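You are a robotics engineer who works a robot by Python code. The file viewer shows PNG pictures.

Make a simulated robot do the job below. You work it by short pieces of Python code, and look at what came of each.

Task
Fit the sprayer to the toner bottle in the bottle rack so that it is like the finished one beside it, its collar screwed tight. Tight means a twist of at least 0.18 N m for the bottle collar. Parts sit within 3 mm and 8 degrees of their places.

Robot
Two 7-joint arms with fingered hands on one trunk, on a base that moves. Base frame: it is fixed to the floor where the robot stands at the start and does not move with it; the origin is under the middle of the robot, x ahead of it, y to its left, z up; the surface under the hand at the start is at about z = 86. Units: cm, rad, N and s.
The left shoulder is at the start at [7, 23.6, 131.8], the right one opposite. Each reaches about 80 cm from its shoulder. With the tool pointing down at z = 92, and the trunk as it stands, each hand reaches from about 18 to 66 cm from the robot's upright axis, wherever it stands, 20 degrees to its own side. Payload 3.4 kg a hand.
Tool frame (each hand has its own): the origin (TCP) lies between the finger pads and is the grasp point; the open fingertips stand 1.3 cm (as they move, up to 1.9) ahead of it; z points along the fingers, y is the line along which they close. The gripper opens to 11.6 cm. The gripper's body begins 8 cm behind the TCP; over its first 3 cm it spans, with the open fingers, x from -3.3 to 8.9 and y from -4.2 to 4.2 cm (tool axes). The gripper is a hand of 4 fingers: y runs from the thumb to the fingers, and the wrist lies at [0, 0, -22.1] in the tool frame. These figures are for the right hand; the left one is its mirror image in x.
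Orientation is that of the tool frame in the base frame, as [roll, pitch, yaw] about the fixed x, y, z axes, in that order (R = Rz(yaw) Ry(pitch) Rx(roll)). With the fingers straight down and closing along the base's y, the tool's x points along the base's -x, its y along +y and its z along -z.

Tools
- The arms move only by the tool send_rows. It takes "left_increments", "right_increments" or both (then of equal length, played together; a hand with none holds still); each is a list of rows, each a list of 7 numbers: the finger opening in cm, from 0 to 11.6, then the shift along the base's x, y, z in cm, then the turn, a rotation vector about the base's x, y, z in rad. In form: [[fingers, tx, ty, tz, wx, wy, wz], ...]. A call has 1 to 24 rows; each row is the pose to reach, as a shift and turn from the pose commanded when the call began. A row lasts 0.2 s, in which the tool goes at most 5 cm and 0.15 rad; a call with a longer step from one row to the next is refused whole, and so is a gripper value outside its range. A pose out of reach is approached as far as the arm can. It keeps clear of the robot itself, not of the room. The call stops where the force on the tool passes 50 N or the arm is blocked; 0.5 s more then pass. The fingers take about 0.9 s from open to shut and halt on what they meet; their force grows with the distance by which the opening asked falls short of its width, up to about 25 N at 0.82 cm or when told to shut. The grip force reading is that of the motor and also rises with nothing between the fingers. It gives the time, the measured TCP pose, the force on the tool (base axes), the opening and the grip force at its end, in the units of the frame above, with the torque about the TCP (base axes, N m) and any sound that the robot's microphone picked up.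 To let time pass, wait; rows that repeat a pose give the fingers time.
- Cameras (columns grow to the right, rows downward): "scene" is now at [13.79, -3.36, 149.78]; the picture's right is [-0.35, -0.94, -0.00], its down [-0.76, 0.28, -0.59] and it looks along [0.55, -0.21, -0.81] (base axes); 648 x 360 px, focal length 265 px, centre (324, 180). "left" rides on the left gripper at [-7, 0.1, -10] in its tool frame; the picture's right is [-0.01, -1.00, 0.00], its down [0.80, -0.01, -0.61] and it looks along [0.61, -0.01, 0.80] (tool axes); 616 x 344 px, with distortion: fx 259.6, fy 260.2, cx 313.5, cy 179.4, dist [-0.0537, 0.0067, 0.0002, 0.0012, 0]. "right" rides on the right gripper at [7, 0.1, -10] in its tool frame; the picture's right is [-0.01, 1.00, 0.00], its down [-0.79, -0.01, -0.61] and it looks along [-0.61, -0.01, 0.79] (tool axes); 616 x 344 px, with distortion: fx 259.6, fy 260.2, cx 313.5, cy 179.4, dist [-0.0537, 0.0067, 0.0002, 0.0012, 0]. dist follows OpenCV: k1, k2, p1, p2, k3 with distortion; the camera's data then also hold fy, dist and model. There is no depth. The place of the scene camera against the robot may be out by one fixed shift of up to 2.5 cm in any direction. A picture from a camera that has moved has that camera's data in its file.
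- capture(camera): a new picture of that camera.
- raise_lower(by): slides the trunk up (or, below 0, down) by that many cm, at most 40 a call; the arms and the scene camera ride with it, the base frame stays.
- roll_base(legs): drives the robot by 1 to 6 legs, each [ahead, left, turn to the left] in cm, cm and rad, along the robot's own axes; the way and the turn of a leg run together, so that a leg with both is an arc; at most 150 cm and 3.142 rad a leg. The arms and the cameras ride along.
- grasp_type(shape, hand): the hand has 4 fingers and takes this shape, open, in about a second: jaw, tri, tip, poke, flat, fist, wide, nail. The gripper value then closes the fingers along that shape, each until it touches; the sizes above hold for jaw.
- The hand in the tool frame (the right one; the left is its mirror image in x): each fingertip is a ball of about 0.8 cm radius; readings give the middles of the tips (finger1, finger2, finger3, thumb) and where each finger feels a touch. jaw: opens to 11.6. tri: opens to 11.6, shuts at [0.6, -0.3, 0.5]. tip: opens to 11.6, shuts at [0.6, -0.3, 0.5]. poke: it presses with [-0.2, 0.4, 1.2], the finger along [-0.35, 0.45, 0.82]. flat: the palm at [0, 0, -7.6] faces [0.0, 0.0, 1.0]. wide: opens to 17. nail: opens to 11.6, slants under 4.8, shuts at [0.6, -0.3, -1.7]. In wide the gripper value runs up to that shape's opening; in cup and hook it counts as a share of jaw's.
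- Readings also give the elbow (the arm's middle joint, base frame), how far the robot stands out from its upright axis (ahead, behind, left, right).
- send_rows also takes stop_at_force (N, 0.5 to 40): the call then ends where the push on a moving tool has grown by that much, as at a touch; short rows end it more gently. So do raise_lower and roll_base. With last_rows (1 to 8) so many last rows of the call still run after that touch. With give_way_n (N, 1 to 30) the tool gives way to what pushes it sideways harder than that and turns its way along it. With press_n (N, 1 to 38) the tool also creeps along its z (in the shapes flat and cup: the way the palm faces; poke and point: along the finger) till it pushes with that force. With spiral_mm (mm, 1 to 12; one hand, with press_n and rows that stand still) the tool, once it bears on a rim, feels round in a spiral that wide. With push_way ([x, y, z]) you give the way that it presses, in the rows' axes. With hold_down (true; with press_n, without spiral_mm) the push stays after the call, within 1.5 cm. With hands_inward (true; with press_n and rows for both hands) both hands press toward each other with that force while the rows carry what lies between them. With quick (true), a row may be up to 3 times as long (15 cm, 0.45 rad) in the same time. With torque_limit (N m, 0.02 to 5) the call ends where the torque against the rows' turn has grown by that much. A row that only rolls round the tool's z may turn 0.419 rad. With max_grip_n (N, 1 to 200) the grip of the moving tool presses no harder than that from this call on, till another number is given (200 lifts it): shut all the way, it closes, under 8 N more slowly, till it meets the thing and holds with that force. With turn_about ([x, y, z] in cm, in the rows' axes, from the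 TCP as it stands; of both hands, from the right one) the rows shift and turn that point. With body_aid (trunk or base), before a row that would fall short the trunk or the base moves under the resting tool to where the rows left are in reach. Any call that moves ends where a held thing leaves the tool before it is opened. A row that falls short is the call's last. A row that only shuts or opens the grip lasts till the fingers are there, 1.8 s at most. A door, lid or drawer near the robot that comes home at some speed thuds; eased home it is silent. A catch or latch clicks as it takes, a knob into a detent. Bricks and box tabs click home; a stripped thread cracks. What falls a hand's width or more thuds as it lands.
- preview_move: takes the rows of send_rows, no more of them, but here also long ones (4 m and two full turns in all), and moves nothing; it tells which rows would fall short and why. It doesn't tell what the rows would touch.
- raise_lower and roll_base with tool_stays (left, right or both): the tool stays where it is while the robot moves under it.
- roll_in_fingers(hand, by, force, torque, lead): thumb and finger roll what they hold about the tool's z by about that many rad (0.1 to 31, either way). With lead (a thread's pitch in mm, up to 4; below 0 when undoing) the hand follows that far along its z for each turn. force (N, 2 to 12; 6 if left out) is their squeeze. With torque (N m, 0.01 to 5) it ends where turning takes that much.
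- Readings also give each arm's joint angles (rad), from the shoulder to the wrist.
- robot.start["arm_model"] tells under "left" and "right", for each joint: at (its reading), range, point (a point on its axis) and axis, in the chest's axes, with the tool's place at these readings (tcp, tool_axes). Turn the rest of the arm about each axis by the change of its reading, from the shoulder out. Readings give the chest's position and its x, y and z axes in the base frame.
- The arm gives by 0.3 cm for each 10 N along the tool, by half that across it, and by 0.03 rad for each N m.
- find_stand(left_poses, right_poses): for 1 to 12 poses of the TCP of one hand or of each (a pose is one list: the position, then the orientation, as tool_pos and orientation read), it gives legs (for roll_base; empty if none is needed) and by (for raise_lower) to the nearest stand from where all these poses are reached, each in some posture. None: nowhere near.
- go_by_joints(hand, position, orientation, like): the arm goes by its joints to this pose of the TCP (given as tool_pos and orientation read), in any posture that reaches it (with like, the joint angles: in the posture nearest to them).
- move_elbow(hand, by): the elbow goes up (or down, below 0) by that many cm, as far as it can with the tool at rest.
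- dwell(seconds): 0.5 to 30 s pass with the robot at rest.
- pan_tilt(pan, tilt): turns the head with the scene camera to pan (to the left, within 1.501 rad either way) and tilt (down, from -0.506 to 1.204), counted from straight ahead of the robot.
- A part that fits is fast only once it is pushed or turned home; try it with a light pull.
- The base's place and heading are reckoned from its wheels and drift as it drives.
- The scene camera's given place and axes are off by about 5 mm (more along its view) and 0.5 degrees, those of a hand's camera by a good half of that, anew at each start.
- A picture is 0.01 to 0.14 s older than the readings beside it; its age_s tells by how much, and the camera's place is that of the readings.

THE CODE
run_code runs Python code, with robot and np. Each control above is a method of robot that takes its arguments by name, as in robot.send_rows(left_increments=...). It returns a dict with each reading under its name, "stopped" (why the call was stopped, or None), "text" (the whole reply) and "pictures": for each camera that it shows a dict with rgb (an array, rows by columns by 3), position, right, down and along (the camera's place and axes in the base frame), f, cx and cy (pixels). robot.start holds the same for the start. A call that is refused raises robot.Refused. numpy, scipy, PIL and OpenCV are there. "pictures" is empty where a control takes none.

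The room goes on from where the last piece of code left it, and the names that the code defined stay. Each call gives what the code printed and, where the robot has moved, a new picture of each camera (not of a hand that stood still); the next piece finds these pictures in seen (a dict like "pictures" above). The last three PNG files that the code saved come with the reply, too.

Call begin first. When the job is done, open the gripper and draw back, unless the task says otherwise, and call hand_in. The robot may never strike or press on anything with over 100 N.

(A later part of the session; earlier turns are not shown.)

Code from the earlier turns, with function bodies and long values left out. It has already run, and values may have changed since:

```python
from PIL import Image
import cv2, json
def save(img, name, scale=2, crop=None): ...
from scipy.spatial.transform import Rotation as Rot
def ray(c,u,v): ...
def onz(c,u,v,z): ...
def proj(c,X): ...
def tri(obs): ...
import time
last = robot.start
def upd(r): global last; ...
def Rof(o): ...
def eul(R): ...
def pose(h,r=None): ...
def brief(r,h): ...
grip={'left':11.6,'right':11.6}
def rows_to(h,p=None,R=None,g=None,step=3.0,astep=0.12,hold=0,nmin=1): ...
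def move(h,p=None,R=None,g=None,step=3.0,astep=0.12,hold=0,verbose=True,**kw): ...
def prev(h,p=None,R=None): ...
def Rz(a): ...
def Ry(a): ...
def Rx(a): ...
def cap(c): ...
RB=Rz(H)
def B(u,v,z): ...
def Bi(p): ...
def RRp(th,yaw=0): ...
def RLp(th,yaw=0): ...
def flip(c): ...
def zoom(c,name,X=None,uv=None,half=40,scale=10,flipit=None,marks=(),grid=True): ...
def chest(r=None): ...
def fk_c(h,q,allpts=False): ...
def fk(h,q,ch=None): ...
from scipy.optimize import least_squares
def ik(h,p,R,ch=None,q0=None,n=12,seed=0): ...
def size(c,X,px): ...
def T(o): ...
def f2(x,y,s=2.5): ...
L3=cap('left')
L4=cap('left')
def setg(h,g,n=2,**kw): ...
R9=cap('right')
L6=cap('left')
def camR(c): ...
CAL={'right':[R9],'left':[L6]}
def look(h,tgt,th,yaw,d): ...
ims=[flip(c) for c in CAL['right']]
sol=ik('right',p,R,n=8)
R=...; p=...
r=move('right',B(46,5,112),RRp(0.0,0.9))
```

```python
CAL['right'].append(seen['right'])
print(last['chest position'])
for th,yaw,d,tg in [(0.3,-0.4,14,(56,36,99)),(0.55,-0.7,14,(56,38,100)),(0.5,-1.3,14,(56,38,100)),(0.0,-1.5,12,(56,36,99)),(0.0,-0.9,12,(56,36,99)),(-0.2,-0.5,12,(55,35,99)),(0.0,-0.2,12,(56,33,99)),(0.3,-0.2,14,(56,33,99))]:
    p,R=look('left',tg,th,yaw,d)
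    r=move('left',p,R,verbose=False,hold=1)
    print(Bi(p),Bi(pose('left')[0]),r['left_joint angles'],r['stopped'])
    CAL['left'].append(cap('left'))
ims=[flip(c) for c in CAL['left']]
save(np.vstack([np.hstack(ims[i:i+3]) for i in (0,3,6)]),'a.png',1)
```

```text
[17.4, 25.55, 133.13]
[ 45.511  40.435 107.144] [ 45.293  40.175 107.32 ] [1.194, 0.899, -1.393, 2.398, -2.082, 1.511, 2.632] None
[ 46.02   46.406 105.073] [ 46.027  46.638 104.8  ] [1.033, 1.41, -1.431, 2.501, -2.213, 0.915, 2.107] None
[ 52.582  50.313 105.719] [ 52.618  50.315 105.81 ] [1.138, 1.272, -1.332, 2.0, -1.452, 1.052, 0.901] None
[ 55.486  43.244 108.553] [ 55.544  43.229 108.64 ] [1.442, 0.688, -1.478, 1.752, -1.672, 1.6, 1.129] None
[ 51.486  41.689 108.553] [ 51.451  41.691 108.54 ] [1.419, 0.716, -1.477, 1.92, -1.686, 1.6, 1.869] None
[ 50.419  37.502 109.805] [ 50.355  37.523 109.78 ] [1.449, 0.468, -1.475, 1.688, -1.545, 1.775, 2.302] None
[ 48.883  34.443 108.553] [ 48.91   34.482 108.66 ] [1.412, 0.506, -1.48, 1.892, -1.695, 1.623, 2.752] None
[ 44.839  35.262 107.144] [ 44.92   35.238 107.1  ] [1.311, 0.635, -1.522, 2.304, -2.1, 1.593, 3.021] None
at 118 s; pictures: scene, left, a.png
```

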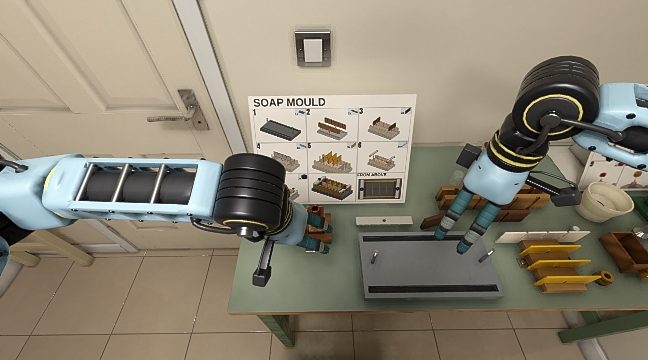

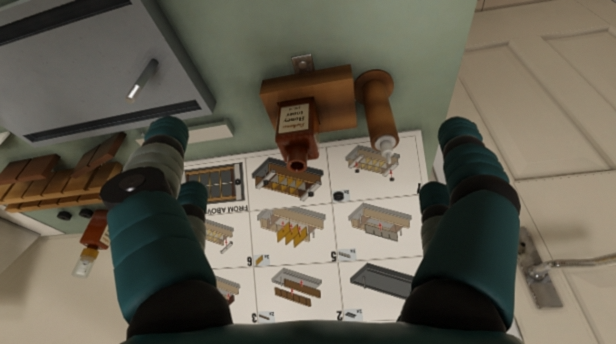

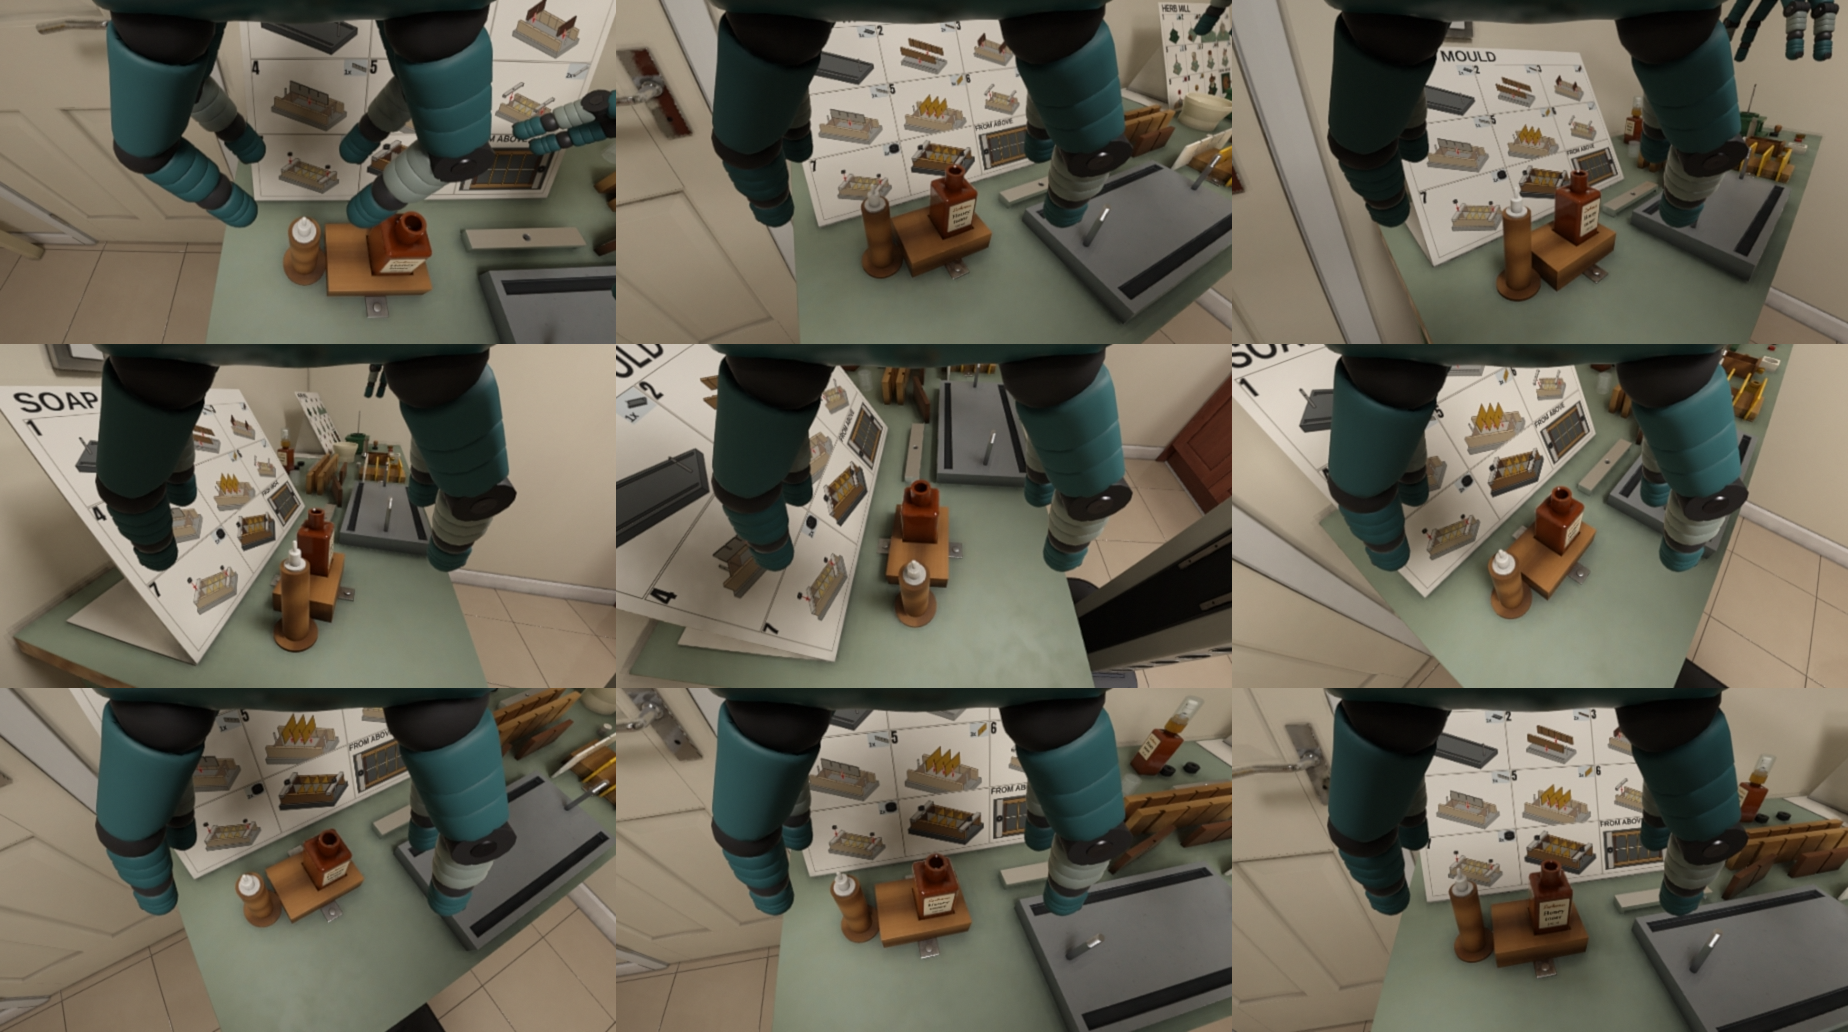

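```python
def projN(c,X):
    X=np.asarray(X,float)-np.array(c['position'])
    z=X@c['along']; x=X@c['right']/z; y=X@c['down']/z
    if 'dist' in c:
        k1,k2,p1,p2,k3=c['dist']; r2=x*x+y*y; s=1+k1*r2+k2*r2*r2
        x,y=x*s+2*p1*x*y+p2*(r2+2*x*x), y*s+p1*(r2+2*y*y)+2*p2*x*y
        return np.stack([c['cx']+c['f']*x,c['cy']+c['fy']*y],-1),z
    return np.stack([c['cx']+c['f']*x,c['cy']+c['f']*y],-1),z
O=B(79.6,48.5,112.6); ea=RB@np.array([0,-1.,0]); eb=B(68.87,48.5,95.02)-O; eb/=np.linalg.norm(eb)
PX=10
ga,gb=np.meshgrid(np.arange(430)/PX,np.arange(320)/PX)
G=O+ga[...,None]*ea+gb[...,None]*eb
views=[(h,c) for h in ('right','left') for c in CAL[h]]
rect=[];masks=[]
for h,c in views:
    uv,z=projN(c,G); uv=uv.astype(np.float32)
    g=cv2.cvtColor(np.asarray(c['rgb']),cv2.COLOR_RGB2GRAY)
    rect.append(cv2.GaussianBlur(cv2.remap(g,uv[...,0],uv[...,1],cv2.INTER_CUBIC).astype(np.float32),(0,0),1.0))
    masks.append((z>3)&(uv[...,0]>3)&(uv[...,0]<612)&(uv[...,1]>3)&(uv[...,1]<340))
print(len(views))
hw=14;sr=16
tracks=[];used=[]
for ref in (3,4,14,17,19,20,8,2):
    pts=cv2.goodFeaturesToTrack(rect[ref],150,0.02,12,mask=masks[ref].astype(np.uint8),blockSize=7)
    for x,y in pts[:,0].astype(int):
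        if x<hw+sr or y<hw+2 or x>=430-hw-sr or y>=320-hw-2: continue
        if any(abs(x-a)+abs(y-b)<14 for a,b in used): continue
        tpl=rect[ref][y-hw:y+hw+1,x-hw:x+hw+1]
        obs=[]
        for j in range(len(views)):
            y0,y1=max(0,y-hw-sr),min(320,y+hw+sr+1)
            res=cv2.matchTemplate(rect[j][y0:y1,x-hw-sr:x+hw+sr+1],tpl,cv2.TM_CCOEFF_NORMED)
            _,mv,_,(mx,my)=cv2.minMaxLoc(res)
            if mv<0.92 or mx in (0,res.shape[1]-1) or my in (0,res.shape[0]-1): continue
            dxx=res[my,mx-1]-2*mv+res[my,mx+1]; dyy=res[my-1,mx]-2*mv+res[my+1,mx]
            if dxx>-0.015 or dyy>-0.015: continue
            xx=x-sr+mx+0.5*(res[my,mx-1]-res[my,mx+1])/dxx; yy=y0+hw+my+0.5*(res[my-1,mx]-res[my+1,mx])/dyy
            if not masks[j][int(yy),int(xx)]: continue
            obs.append((j,projN(views[j][1],O+ea*xx/PX+eb*yy/PX)[0]))
        if len(obs)>=5: tracks.append((O+ea*x/PX+eb*y/PX,obs)); used.append((x,y))
print(len(tracks),np.bincount([j for t in tracks for j,_ in t[1]]))
def corr(c,x):
    M=camR(c); M2=M@Rot.from_rotvec(x[3:6]).as_matrix()
    d=dict(c); d['position']=np.array(c['position'])+M@x[:3]; d['right'],d['down'],d['along']=M2.T; return d
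def solve(tracks,views,pervw=None):
    J=np.array([j for t in tracks for j,_ in t[1]]); I=np.array([i for i,t in enumerate(tracks) for _ in t[1]]); UV=np.array([u for t in tracks for _,u in t[1]])
    nv=len(views); nt=len(tracks)
    def res(x):
        X=x[12+6*nv:].reshape(-1,3); out=np.zeros((len(J),2))
        for j,(h,c) in enumerate(views):
            m=J==j
            if m.any(): out[m]=projN(corr(c,(x[:6] if h=='right' else x[6:12])+x[12+6*j:18+6*j]),X[I[m]])[0]-UV[m]
        pr=np.tile([1/0.3]*3+[1/0.006]*3,2)*x[:12]
        pv=np.tile([1/pervw[0]]*3+[1/pervw[1]]*3,nv)*x[12:12+6*nv]
        return np.r_[out.ravel()/0.3,pr,pv]
    from scipy.sparse import lil_matrix
    x0=np.r_[np.zeros(12+6*nv),np.array([t[0] for t in tracks]).ravel()]
    S=lil_matrix((2*len(J)+12+6*nv,len(x0)),dtype=int)
    for k,(j,i) in enumerate(zip(J,I)):
        S[2*k:2*k+2,:12]=1; S[2*k:2*k+2,12+6*j:18+6*j]=1; S[2*k:2*k+2,12+6*nv+3*i:15+6*nv+3*i]=1
    for k in range(12+6*nv): S[2*len(J)+k,k]=1
    r=least_squares(res,x0,jac_sparsity=S,loss='soft_l1',x_scale='jac',max_nfev=40)
    e=r.fun[:2*len(J)]*0.3
    print('rms',np.sqrt((e**2).mean()),'median',np.median(np.abs(e)))
    return r.x
t0=time.time()
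xs=solve(tracks,views,(0.03,0.001)); print(xs[:6],xs[6:12],time.time()-t0)
print(xs[12:12+6*len(views)].reshape(-1,6).std(0))
```

```text
21
109 [31 54 57 71 70 75 53 46 57 33 25 48 35 93 86 72 47 63 51 64 91]
rms 0.29139559307581475 median 0.05555720025284927
[-0.311  0.176 -0.66  -0.002  0.001 -0.001] [-0.138 -0.203 -0.326 -0.003  0.007  0.005] 4.344389200210571
[0.05  0.03  0.039 0.001 0.001 0.001]
at 118 s; pictures: none, as the robot has not moved
```

```python
xs2=solve(tracks,views,(0.08,0.002)); print(xs2[:6],xs2[6:12]); print(xs2[12:12+6*len(views)].reshape(-1,6).std(0))
OFF={'right':xs[:6].copy(),'left':xs[6:12].copy()}
def circ(C,r,n=40,ax=np.array([0,0,1.])):
    ax=ax/np.linalg.norm(ax); e1=np.cross(ax,[1,0.01,0.02]); e1/=np.linalg.norm(e1); e2=np.cross(ax,e1)
    t=np.linspace(0,2*np.pi,n,endpoint=False); return np.array(C)+r*(np.cos(t)[:,None]*e1+np.sin(t)[:,None]*e2)
cr=corr(R9,OFF['right']); cl=corr(L6,OFF['left'])
NECK,e=tri([(cr,312.3,165.2),(cl,201.8,120.3)]); print(Bi(NECK),e)
ST,e=tri([(cr,313.5,199),(cl,311.2,125.2)]); print(Bi(ST),e)
ims=[]
for j,(h,c) in enumerate(views):
    cc=corr(c,OFF[h])
    ims.append(zoom(cc,'t.png',X=NECK,half=20,scale=6,marks=[circ(NECK,1.075,24),circ(NECK,0.72,16)],grid=False))
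Image.fromarray(np.vstack([np.hstack(ims[i:i+7]) for i in (0,7,14)])).save('a.png')
import os; os.remove('t.png')
```

```text
rms 0.2888257884891373 median 0.05264421879326164
[-0.294  0.176 -0.617 -0.002  0.001 -0.   ] [-0.099 -0.209 -0.276 -0.002  0.006  0.005]
[0.068 0.044 0.047 0.001 0.001 0.002]
[55.925 31.412 97.334] [0.01, 0.01]
[55.854 40.854 98.39 ] [0.04, 0.04]
at 118 s; pictures: a.png
```

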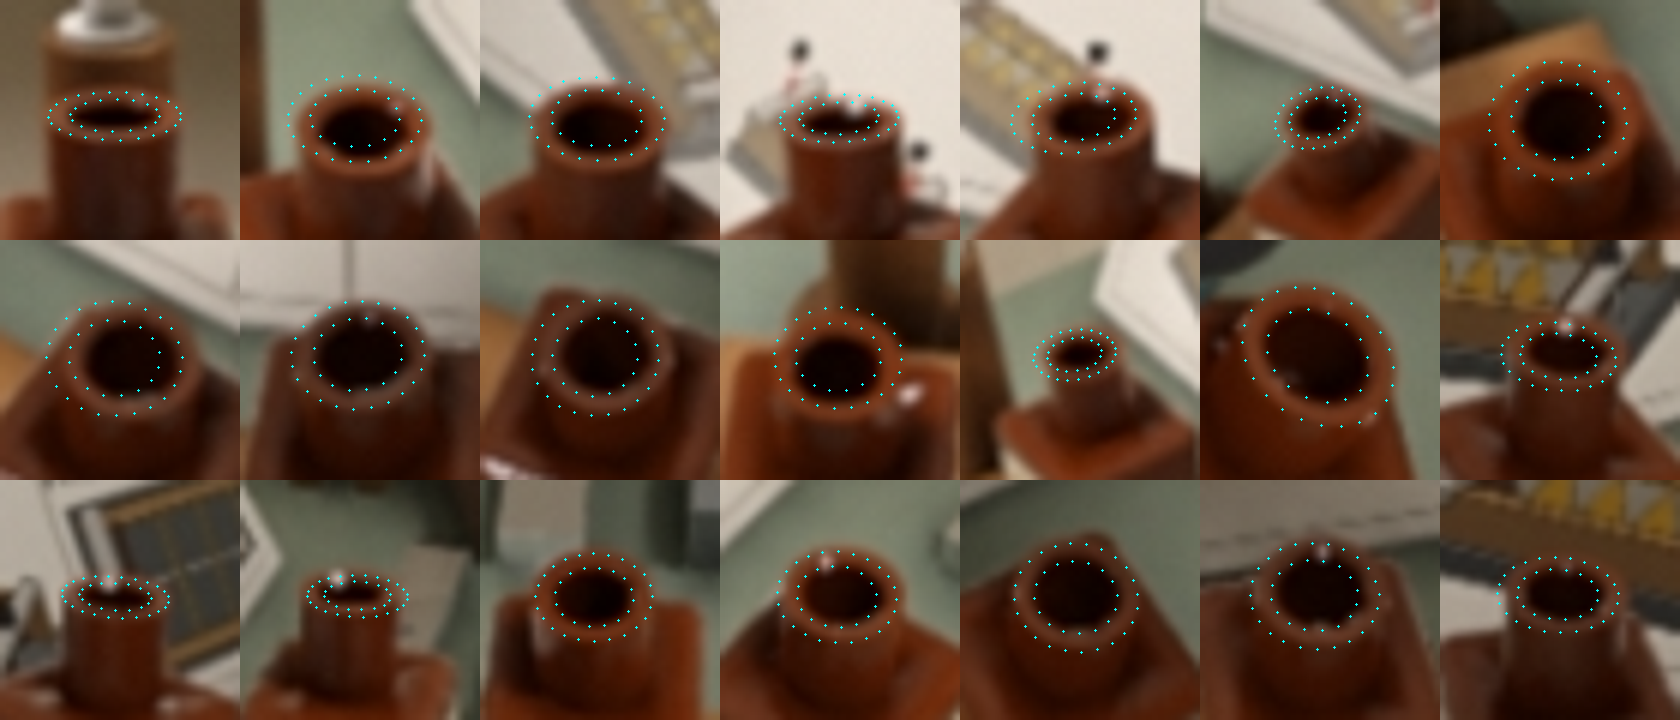

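```python
for nm,(a,b) in dict(neck=((253.2,118.2),(246.6,161.2)),stem=((376.8,124.0),(381.8,175.8))).items():
    print(nm,T([(corr(L3,OFF['left']),*a),(corr(L4,OFF['left']),*b)]))
def darkcentre(c,X,r=0.95):
    # centre of the dark bore, measured in the plane of the neck's top
    g=np.linspace(-1.3,1.3,79); gx,gy=np.meshgrid(g,g)
    Pp=X+np.stack([gx,gy,0*gx],-1)
    uv=projN(c,Pp)[0].astype(np.float32)
    im=cv2.remap(np.asarray(c['rgb'])[...,0].astype(np.float32),uv[...,0],uv[...,1],cv2.INTER_CUBIC)
    best=None
    for dx in np.arange(-0.3,0.31,0.02):
        for dy in np.arange(-0.3,0.31,0.02):
            rr=np.hypot(gx-dx,gy-dy)
            s=np.minimum(im,110)[(rr>0.74)&(rr<0.95)].mean()-np.minimum(im,110)[(rr>0.45)&(rr<0.68)].mean()
            if best is None or s>best[0]: best=(s,dx,dy)
    return projN(c,X+np.array([best[1],best[2],0]))[0]
obs=[]
for j,(h,c) in enumerate(views):
    cc=corr(c,(xs2[:6] if h=='right' else xs2[6:12])+xs2[12+6*j:18+6*j])
    obs.append((cc,*darkcentre(cc,NECK)))
X,e=tri(obs); print(Bi(X),e)
print(T(obs[:12]),T(obs[12:]))
# fingertips in the tool frame
NOM={}
for h,c0 in (('left',-7),('right',7)):
    c=CAL[h][-1]; p,R=pose(h)
    NOM[h]=(np.array([c0,0.1,-10.]),Rot.from_rotvec([-0.510,0.514,-1.519] if h=='left' else [-0.510,-0.514,1.518]).as_matrix())
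def toolcam(c,h,off=True):
    d=dict(c); d['position']=NOM[h][0]; d['right'],d['down'],d['along']=NOM[h][1].T
    return corr(d,OFF[h]) if off else d
ims=[]
for h in ('left','right'):
  for off in (False,True):
    tc=toolcam(CAL[h][-1],h,off); tips=[np.array([sx*1.9,sy*6.6,0.5]) for sx in (1,-1) for sy in (1,-1)]
    ims.append(zoom(tc,'a.png',uv=(313,160),half=(190,60),scale=4,marks=[circ(t,0.8,30,t-tc['position']) for t in tips],grid=False))
Image.fromarray(np.vstack(ims[:2])).save('a.png');Image.fromarray(np.vstack(ims[2:])).save('b.png')
```

```text
neck (array([55.89 , 31.576, 97.609]), [0.04, 0.04])
stem (array([55.83 , 40.922, 98.626]), [0.03, 0.03])
[56.007 31.305 97.268] [0.03, 0.04, 0.03, 0.04, 0.03, 0.07, 0.02, 0.0, 0.05, 0.01, 0.04, 0.01, 0.04, 0.03, 0.02, 0.03, 0.04, 0.01, 0.01, 0.03, 0.0]
(array([56.01 , 31.303, 97.273]), [0.02, 0.05, 0.03, 0.03, 0.03, 0.07, 0.02, 0.01, 0.05, 0.01, 0.04, 0.01]) (array([56.002, 31.306, 97.265]), [0.04, 0.02, 0.03, 0.03, 0.04, 0.01, 0.01, 0.03, 0.01])
at 118 s; pictures: a.png, b.png
```

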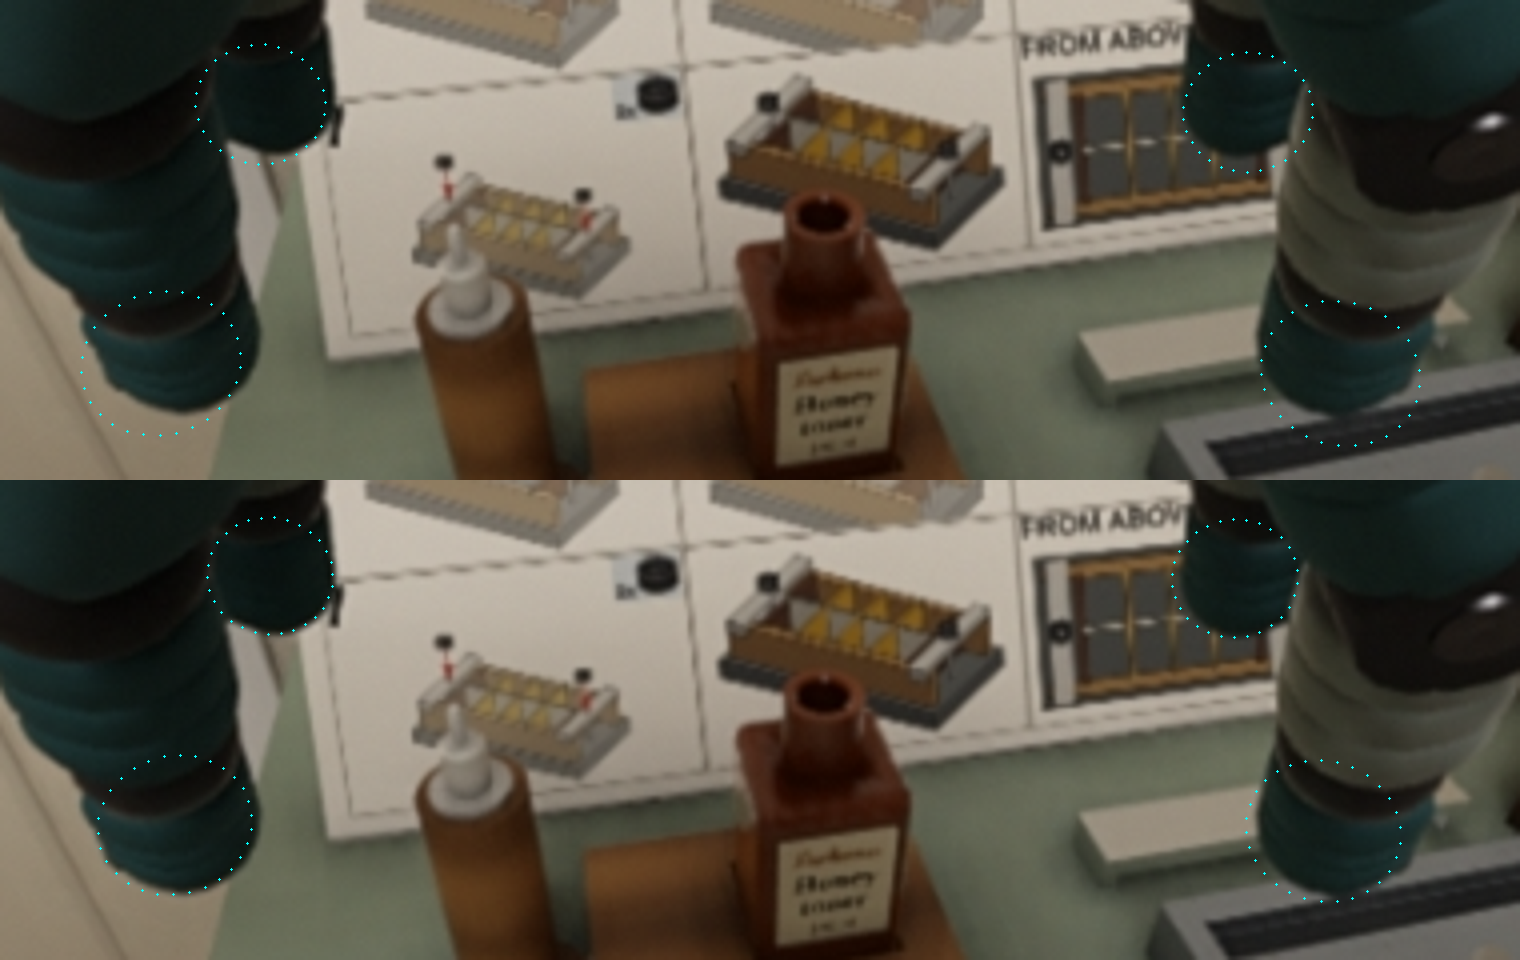

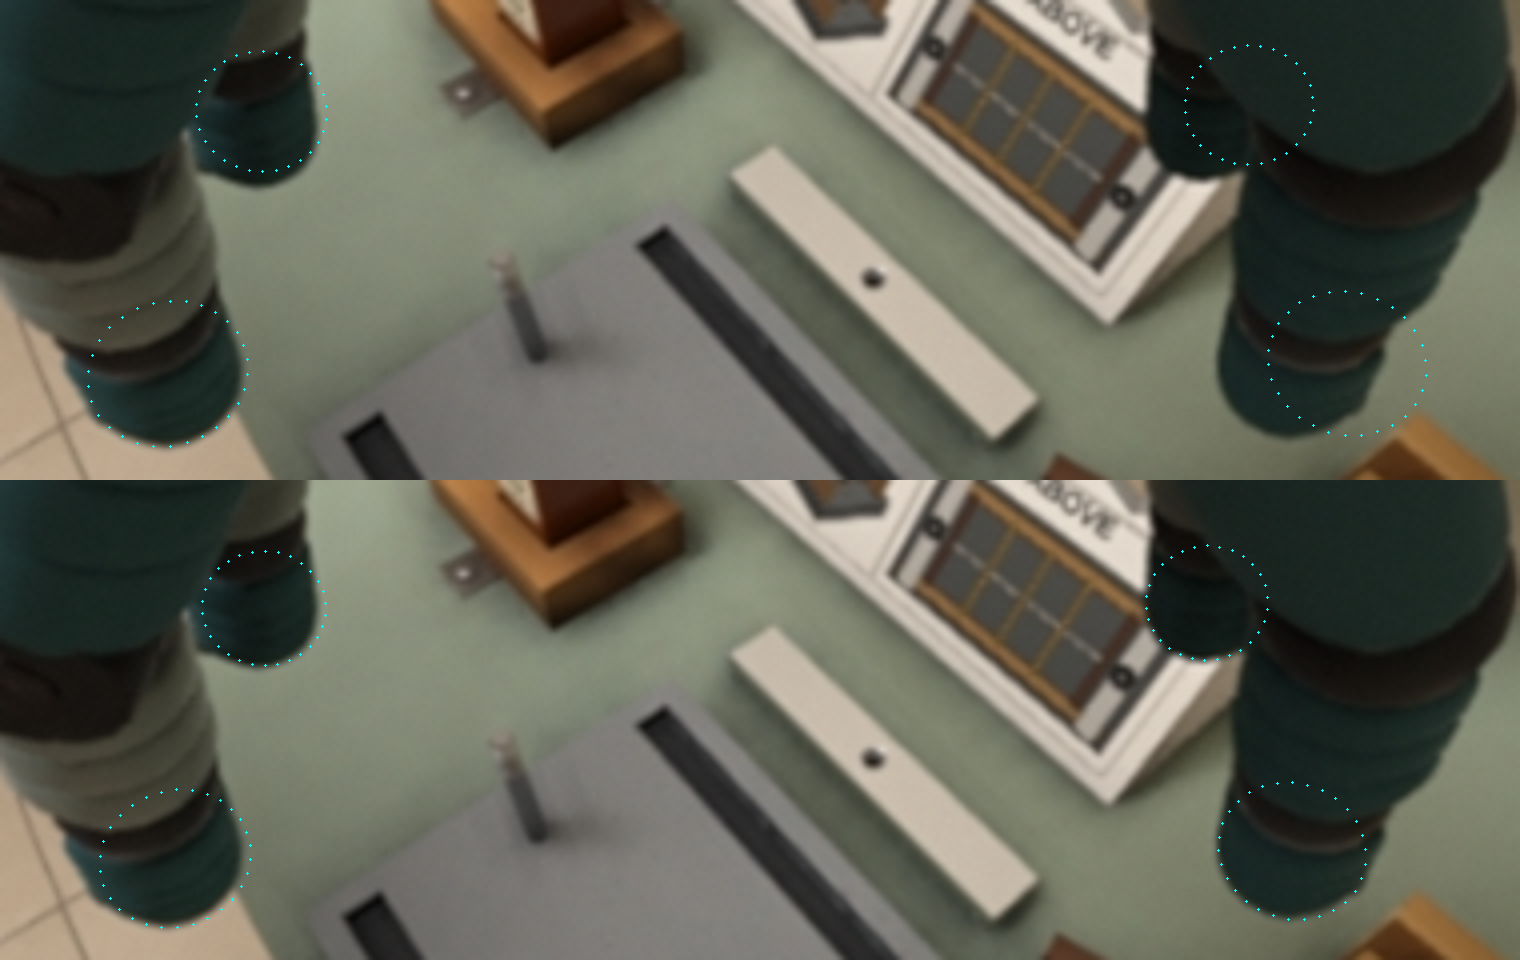

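```python
NECK=X.copy()
OFF={'right':xs2[:6].copy(),'left':xs2[6:12].copy()}
nv=len(views); MP=xs2[12+6*nv:].reshape(-1,3)
VC=[corr(c,OFF[h]+xs2[12+6*j:18+6*j]) for j,(h,c) in enumerate(views)]
cen=np.median(MP,0); 
good=np.ones(len(MP),bool)
for _ in range(4):
    cen=MP[good].mean(0); nrm=np.linalg.svd(MP[good]-cen)[2][2]; d=(MP-cen)@nrm; good=np.abs(d)<max(0.08,2*d[good].std())
print(good.sum(),d[good].std(),RB.T@nrm)
pa=ea-nrm*(ea@nrm); pa/=np.linalg.norm(pa); pb=np.cross(nrm,pa)
def patch(c,g,X,n):
    t=np.arange(-n,n+1)/PX; A,Bq=np.meshgrid(t,t)
    uv=projN(c,X+A[...,None]*pa+Bq[...,None]*pb)[0].astype(np.float32)
    return cv2.GaussianBlur(cv2.remap(g,uv[...,0],uv[...,1],cv2.INTER_CUBIC),(0,0),1.0)
def gray(c): return cv2.cvtColor(np.asarray(c['rgb']),cv2.COLOR_RGB2GRAY).astype(np.float32)
MAP=[]
for i,(X0,ob) in enumerate(tracks):
    if not good[i]: continue
    ps=[patch(VC[j],gray(VC[j]),MP[i],14) for j,_ in ob]
    ps=[(p_-p_.mean())/p_.std() for p_ in ps]
    MAP.append((MP[i],np.median(ps,0).astype(np.float32)))
def loc(c,h,sr=14,sig=(0.15,0.004),verbose=True):
    c0=corr(c,OFF[h]); cc=c0; g=gray(c)
    for it in range(2):
        Xs=[];Us=[]
        for X_,tpl in MAP:
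            uv,z=projN(cc,X_)
            if z<3 or not(8<uv[0]<608 and 8<uv[1]<336): continue
            s=sr if it==0 else 5
            res=cv2.matchTemplate(patch(cc,g,X_,14+s),tpl,cv2.TM_CCOEFF_NORMED)
            _,mv,_,(mx,my)=cv2.minMaxLoc(res)
            if mv<0.9 or mx in (0,2*s) or my in (0,2*s): continue
            dxx=res[my,mx-1]-2*mv+res[my,mx+1]; dyy=res[my-1,mx]-2*mv+res[my+1,mx]
            if dxx>-0.01 or dyy>-0.01: continue
            xx=mx-s+0.5*(res[my,mx-1]-res[my,mx+1])/dxx; yy=my-s+0.5*(res[my-1,mx]-res[my+1,mx])/dyy
            Xs.append(X_);Us.append(projN(cc,X_+pa*xx/PX+pb*yy/PX)[0])
        if len(Xs)<6: print('loc: too few',len(Xs)); return c0
        Xs=np.array(Xs);Us=np.array(Us)
        f=lambda x: np.r_[(projN(corr(c0,x),Xs)[0]-Us).ravel()/0.2,x[:3]/sig[0],x[3:]/sig[1]]
        r=least_squares(f,np.zeros(6),loss='soft_l1',x_scale=[.1]*3+[.003]*3); cc=corr(c0,r.x)
    if verbose: print('loc',h,len(Xs),'shift(bench)',Bi(cc['position']-c0['position']),'rot',r.x[3:],'med px',np.median(np.abs(r.fun[:-6]))*0.2)
    return cc
def toolof(cc,h):
    tc=toolcam(cc,h); Rt=camR(cc)@camR(tc).T
    return cc['position']-Rt@tc['position'],Rt
c=loc(CAL['left'][-1],'left'); pt,Rt=toolof(c,'left'); print(Bi(pt),Bi(pose('left')[0]),eul(Rt),last['left_orientation'])
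FL=B(56.0,40.65,95.75)
ims=[]
for j in (0,1,3,7,8,12,14,15,16,17,18,19):
    ims.append(zoom(VC[j],'a.png',X=FL+[0,0,0.8],half=24,scale=6,marks=[circ(FL,1.09,24),circ(FL+[0,0,1.5],0.585,16),circ(FL+[0,0,2.65],0.2,6)],grid=False))
Image.fromarray(np.vstack([np.hstack(ims[i:i+6]) for i in (0,6)])).save('a.png')
```

```text
109 0.01941562922583196 [ 0.866  0.005 -0.501]
loc left 92 shift(bench) [-0.036 -0.009  0.02 ] rot [-0.001  0.001  0.001] med px 0.045599639056405294
[ 44.733  35.327 107.04 ] [ 44.92   35.238 107.1  ] [ 3.139 -0.299 -0.523] [3.139, -0.303, -0.521]
at 118 s; pictures: a.png
```

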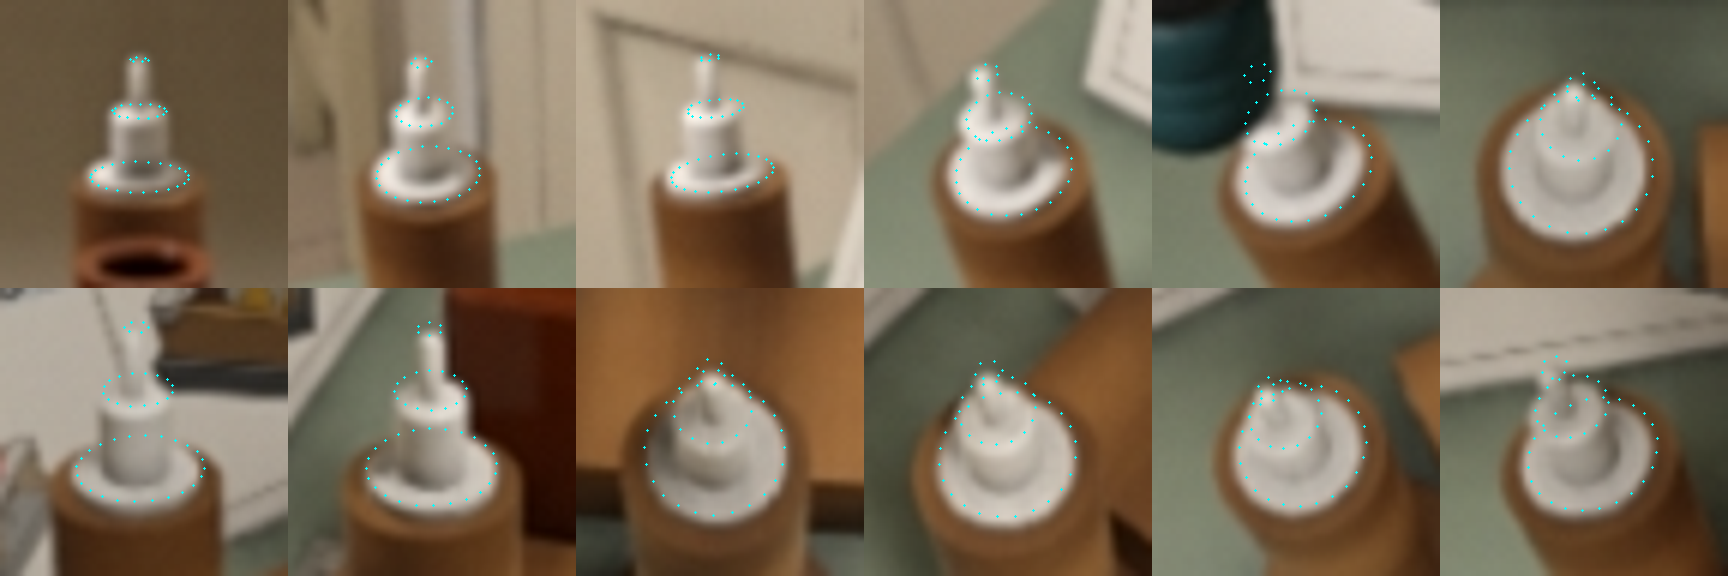

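```python
FL=B(56.0,40.75,95.7)
RLw=RLp(0,-0.3)
PINL=np.array([-1.9,0,0.45])   # near pair of the left hand, tool frame
r=move('left',FL+[0,0,9]-RLw@PINL,RLw,g=3.2)
print(r['left_joint angles'],r['left_shape'])
OBS_R=(B(56-11*np.cos(1.3),31.3-11*np.sin(1.3),100.5),RRp(0.7,1.3))
r=move('right',OBS_R[0]+[0,0,5],OBS_R[1])
r=move('right',*OBS_R)
print(r['right_joint angles'],Bi(r['right_elbow']))
def servo(h,p,R,tol=0.05,n=2,**kw):
    for i in range(n+1):
        c=loc(cap(h),h,verbose=False); pt,Rt=toolof(c,h)
        d=p-pt; w=Rot.from_matrix(R@Rt.T).as_rotvec()
        print('  servo err',Bi(d),RB.T@w)
        if (np.linalg.norm(d)<tol and np.linalg.norm(w)<0.005) or i==n: break
        upd(robot.send_rows(**{h+'_increments':[[grip[h],*map(float,d),*map(float,w)]]*2},**kw))
    return c
r=move('left',FL+[0,0,4.2]-RLw@PINL,RLw)
cl=servo('left',FL+[0,0,4.2]-RLw@PINL,RLw)
cr=loc(cap('right'),'right')
mk=[circ(FL,1.09,24),circ(FL+[0,0,1.45],0.585,16),FL+[0,0,4.2]]
zoom(cl,'a.png',X=FL+[0,0,2],half=(60,45),scale=8,marks=mk)
zoom(cr,'b.png',X=FL+[0,0,2],half=(60,45),scale=8,marks=mk)
```

```text
left pos [67.45, 19.79, 105.06] ori [-3.14, 0.005, -0.635] F [-0.8, -0.3, 0.1] T [0.02, 0.0, 0.0] open 3.49 gf 0.1 | stopped: None
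[1.346, 0.543, -1.45, 1.581, -1.763, 1.578, 2.292] tip
right pos [57.13, 2.75, 105.51] ori [-3.14, 0.703, -2.167] F [-0.4, 1.3, 0.7] T [-0.01, 0.01, -0.02] open 11.61 gf 0.0 | stopped: None
right pos [56.7, 2.87, 100.53] ori [-3.139, 0.699, -2.167] F [-0.8, -0.1, -0.3] T [-0.01, 0.01, 0.0] open 11.61 gf 0.0 | stopped: None
[1.105, 1.005, -1.531, 1.946, -1.616, 0.691, 1.066] [ 30.098 -15.322 125.55 ]
left pos [67.84, 19.67, 100.32] ori [3.14, -0.001, -0.618] F [0.6, -0.7, 0.6] T [0.01, -0.01, -0.01] open 3.04 gf 0.1 | stopped: None
  servo err [-0.074 -0.153 -0.052] [-0.001 -0.005 -0.004]
  servo err [ 0.034 -0.036 -0.036] [ 0.002 -0.001 -0.004]
  servo err [ 0.02   0.069 -0.019] [0.003 0.004 0.001]
loc right 43 shift(bench) [-0.025 -0.028  0.049] rot [ 0.    -0.     0.001] med px 0.11598294344786098
at 126 s; pictures: scene, right, left, a.png, b.png
```

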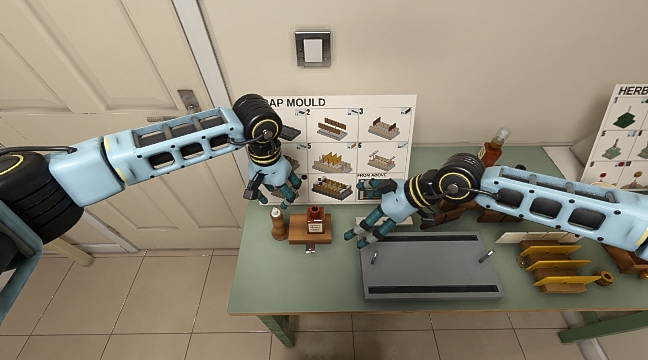

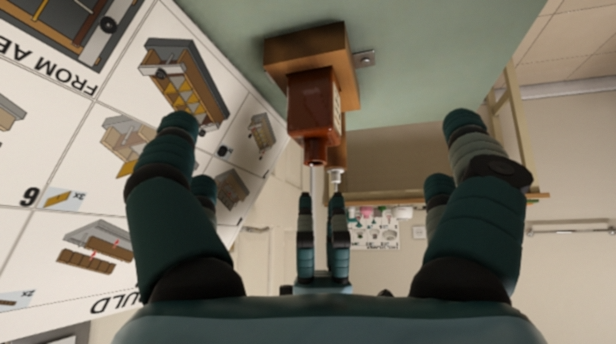

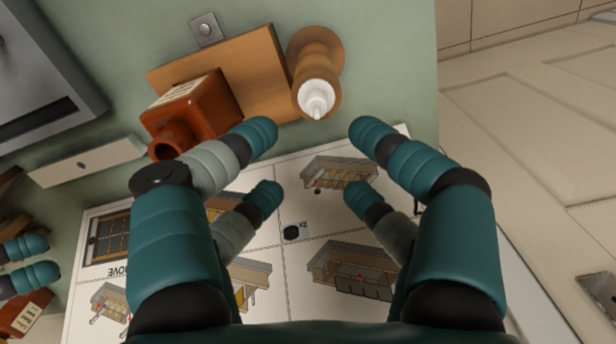

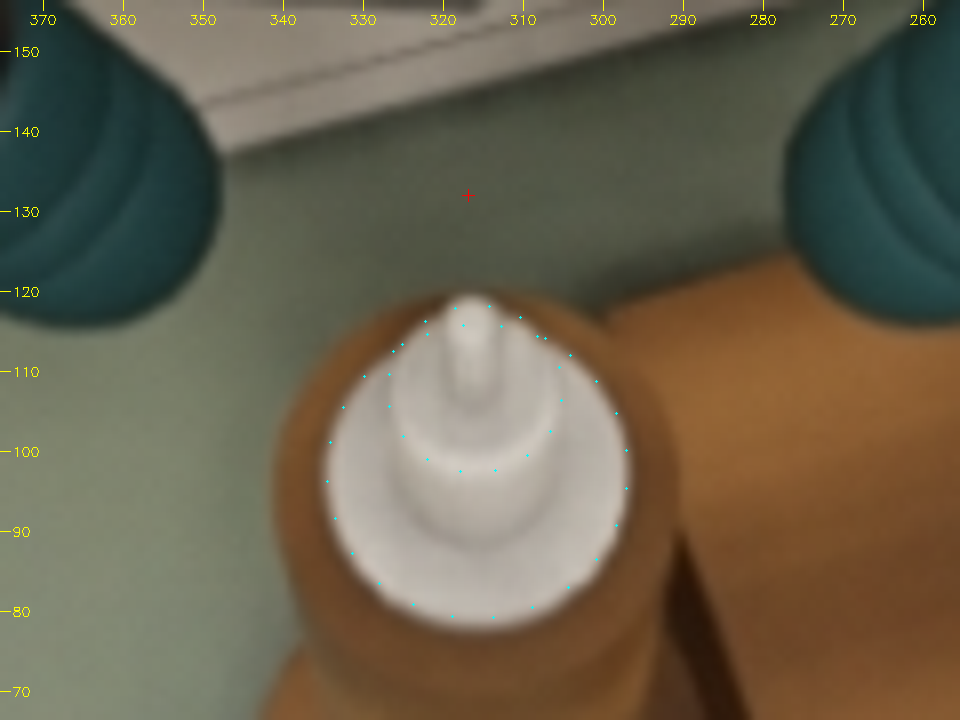

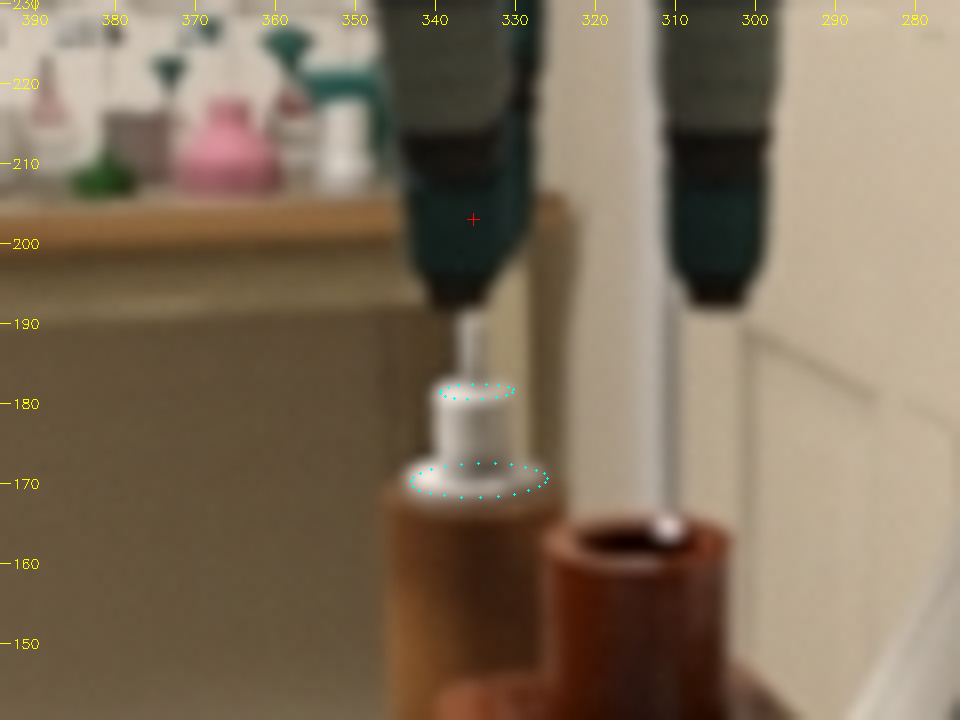

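```python
def tool_on(h,u,v,z):
    p,d=ray(toolcam(cl if h=='left' else cr,h),u,v); return p+d*(z-p[2])/d[2]
print(tool_on('left',312.5,132.3,0.45), last['left_fingertips'])
PINL=np.array([-1.9,tool_on('left',312.5,132.3,0.45)[1],0.45])
def rel(h,d=(0,0,0),w=(0,0,0),g=None,n=None,hold=1,step=1.0,astep=0.1,verbose=True,**kw):
    d=np.array(d,float); w=np.array(w,float)
    if g is not None: grip[h]=g
    n=n or int(max(1,np.ceil(np.linalg.norm(d)/step),np.ceil(np.linalg.norm(w)/astep)))
    rows=[[float(grip[h]),*map(float,d*(i+1)/n),*map(float,w*(i+1)/n)] for i in range(n)]
    r=upd(robot.send_rows(**{h+'_increments':rows+[rows[-1]]*hold},**kw))
    if verbose: brief(r,h)
    return r
pt,Rt=toolof(cl,'left')
tgt=FL+[0,0,1.1]-RLw@PINL
rel('left',(tgt-pt)*[1,1,0])
rel('left',(tgt-pt)*[0,0,1],step=0.5,stop_at_force=4)
cl=loc(cap('left'),'left'); cr=loc(cap('right'),'right')
pt,Rt=toolof(cl,'left'); print(Bi(pt+Rt@PINL),Bi(FL))
zoom(cl,'a.png',X=FL+[0,0,1],half=(60,45),scale=8,marks=mk[:2]+[pt+Rt@PINL])
zoom(cr,'b.png',X=FL+[0,0,1],half=(40,30),scale=12,marks=mk[:2]+[pt+Rt@PINL])
```

```text
[-1.895  0.125  0.45 ] [[-1.94, 2.43, 0.44], [1.75, 2.33, 0.49], [1.89, -2.44, 0.48], [-1.9, -2.46, 0.52]]
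left pos [67.69, 19.52, 100.29] ori [-3.141, -0.009, -0.624] F [1.1, 0.3, -0.8] T [-0.01, 0.0, 0.0] open 3.04 gf 0.2 | stopped: None
left pos [67.77, 19.58, 97.25] ori [-3.141, -0.007, -0.624] F [-0.8, -0.3, -0.4] T [0.02, 0.0, 0.01] open 3.04 gf 0.1 | stopped: None
loc left 22 shift(bench) [ 0.04   0.165 -0.008] rot [-0. -0. -0.] med px 0.12261993709053343
loc right 42 shift(bench) [-0.035 -0.029  0.014] rot [-0. -0. -0.] med px 0.11146881232136252
[56.051 40.71  96.743] [56.   40.75 95.7 ]
at 129 s; pictures: scene, left, a.png, b.png
```

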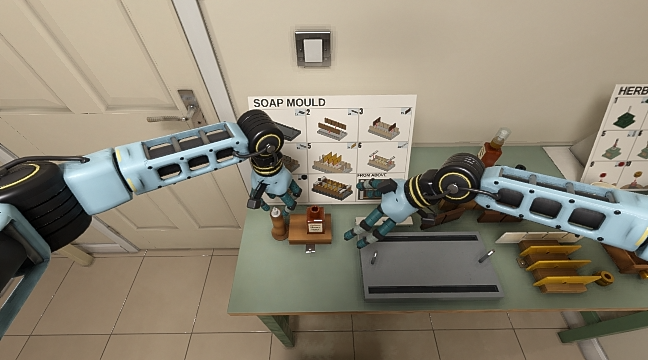

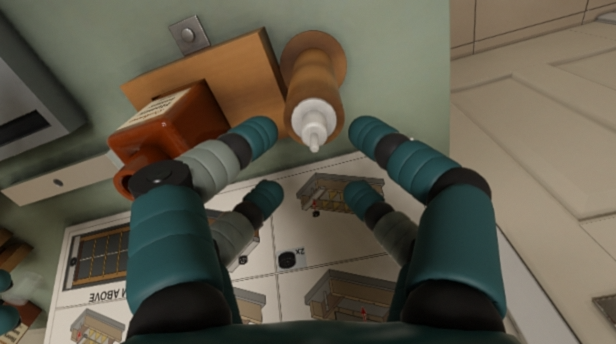

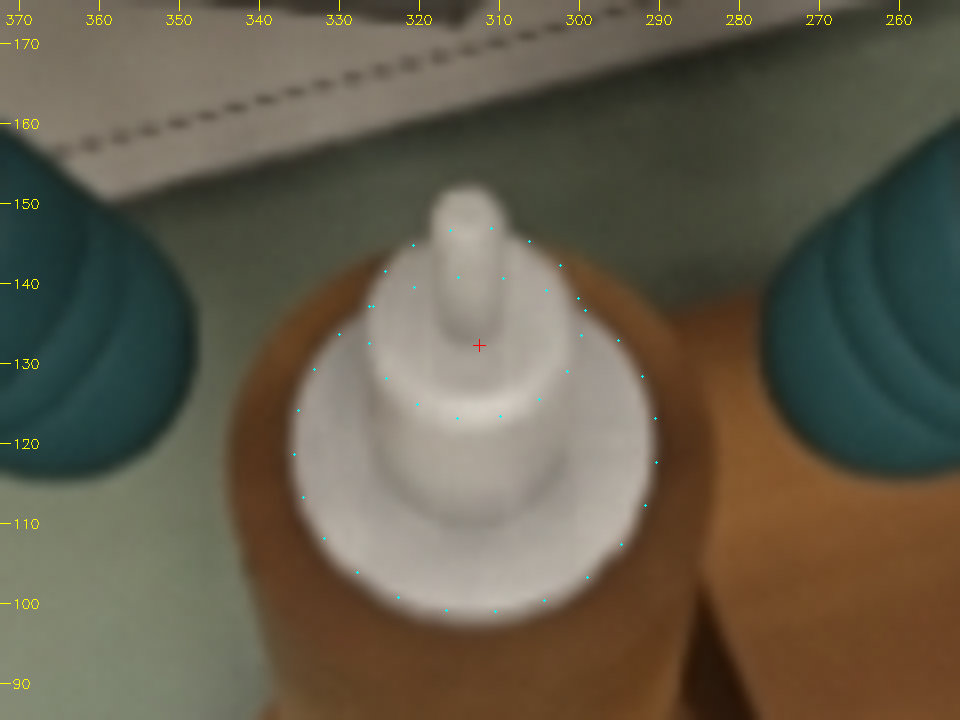

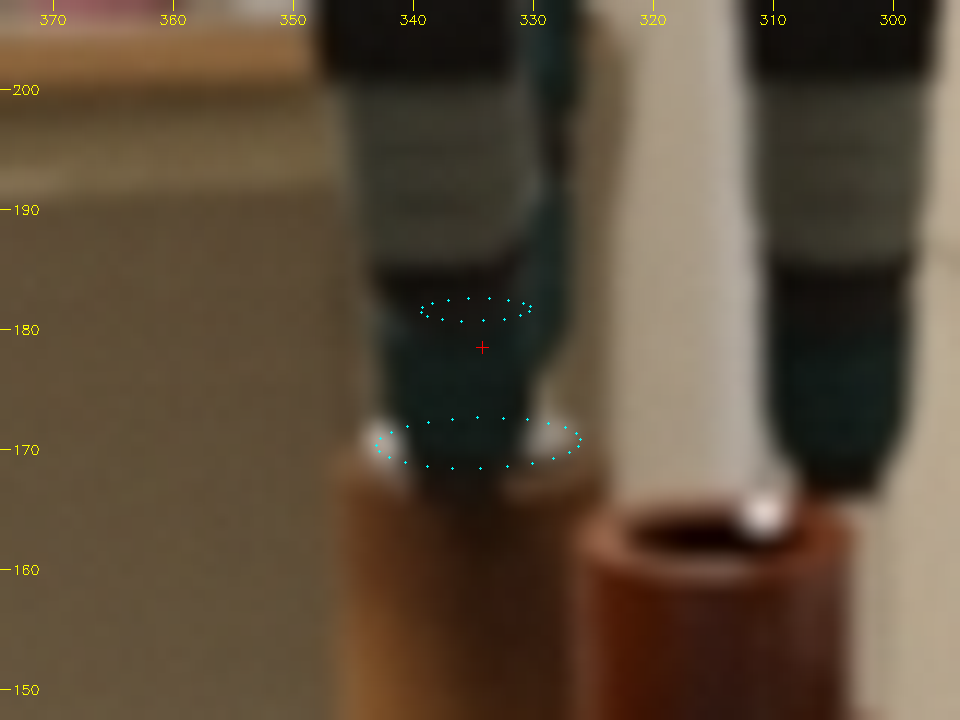

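```python
rel('left',RLw@np.array([-0.09,0,0]),verbose=False)
grip['left']=0.0
r=upd(robot.send_rows(left_increments=[[0,0,0,0,0,0,0]]*3,max_grip_n=7))
print(r['text'])
cl=loc(cap('left'),'left'); cr=loc(cap('right'),'right')
pt,Rt=toolof(cl,'left'); print(Bi(pt+Rt@PINL),Bi(FL))
zoom(cl,'a.png',X=FL+[0,0,1],half=(60,45),scale=8,marks=mk[:2]+[pt+Rt@PINL])
```

```text
clock: 131.0
left_tool_pos: [67.71, 19.54, 97.14]
left_orientation: [-3.141, -0.007, -0.624]
left_wrist_force: [0.4, 0.5, 0.4]
left_mean force: [0.26, 0.37, 0.07]
left_wrist_torque: [0.04, 0.02, -0.01]
left_opening: 0.55
left_finger_force: 6.8
left_shape: tip
left_fingertips: [[-1.89, 1.31, 0.42], [1.86, 0.54, 0.31], [1.85, -0.64, 0.28], [-1.93, -0.99, 0.46]]
left_touch: [[-1.9, 0.68, 0.39], -, -, [-1.85, -0.46, 0.49]]
left_joint angles: [1.222, 0.506, -1.518, 1.489, -1.874, 1.421, 2.271]
left_elbow: [57.32, 48.23, 124.7]
right_tool_pos: [56.86, 2.87, 100.55]
right_orientation: [-3.139, 0.699, -2.167]
right_wrist_force: [-0.3, -0.5, 0.3]
right_mean force: [0.0, 0.18, 0.09]
right_wrist_torque: [-0.02, -0.01, 0.01]
right_opening: 11.61
right_finger_force: 0.1
right_shape: jaw
right_fingertips: [[1.96, 6.6, 0.51], [-1.97, 6.69, 0.46], [-1.89, -6.59, 0.48], [1.9, -6.68, 0.44]]
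right_joint angles: [1.107, 1.005, -1.529, 1.948, -1.614, 0.693, 1.066]
right_elbow: [23.51, -24.35, 125.55]
left joints allow a turn about the tool's z of: [5.236, -0.698]
trunk travel left (down, up): [-83.9, 10.1]
robot x, y, heading: [16.84, 25.6, -0.325]
stands out: [54.7, 26.3, 40.9, 51.7]
chest position: [17.35, 25.48, 133.2]
chest axes: [[0.9463, -0.3232, -0.0029], [0.3232, 0.9463, 0.0004], [0.0027, -0.0013, 1.0]]
head pan, tilt: [0.0, 0.901]
loc left 17 shift(bench) [-0.064 -0.003 -0.012] rot [-0.002  0.    -0.001] med px 0.0910380118312446
loc right 43 shift(bench) [-0.03  -0.028  0.004] rot [-0.001 -0.    -0.001] med px 0.11480663080141085
[55.966 40.707 96.695] [56.   40.75 95.7 ]
at 131 s; pictures: scene, left, a.png
```

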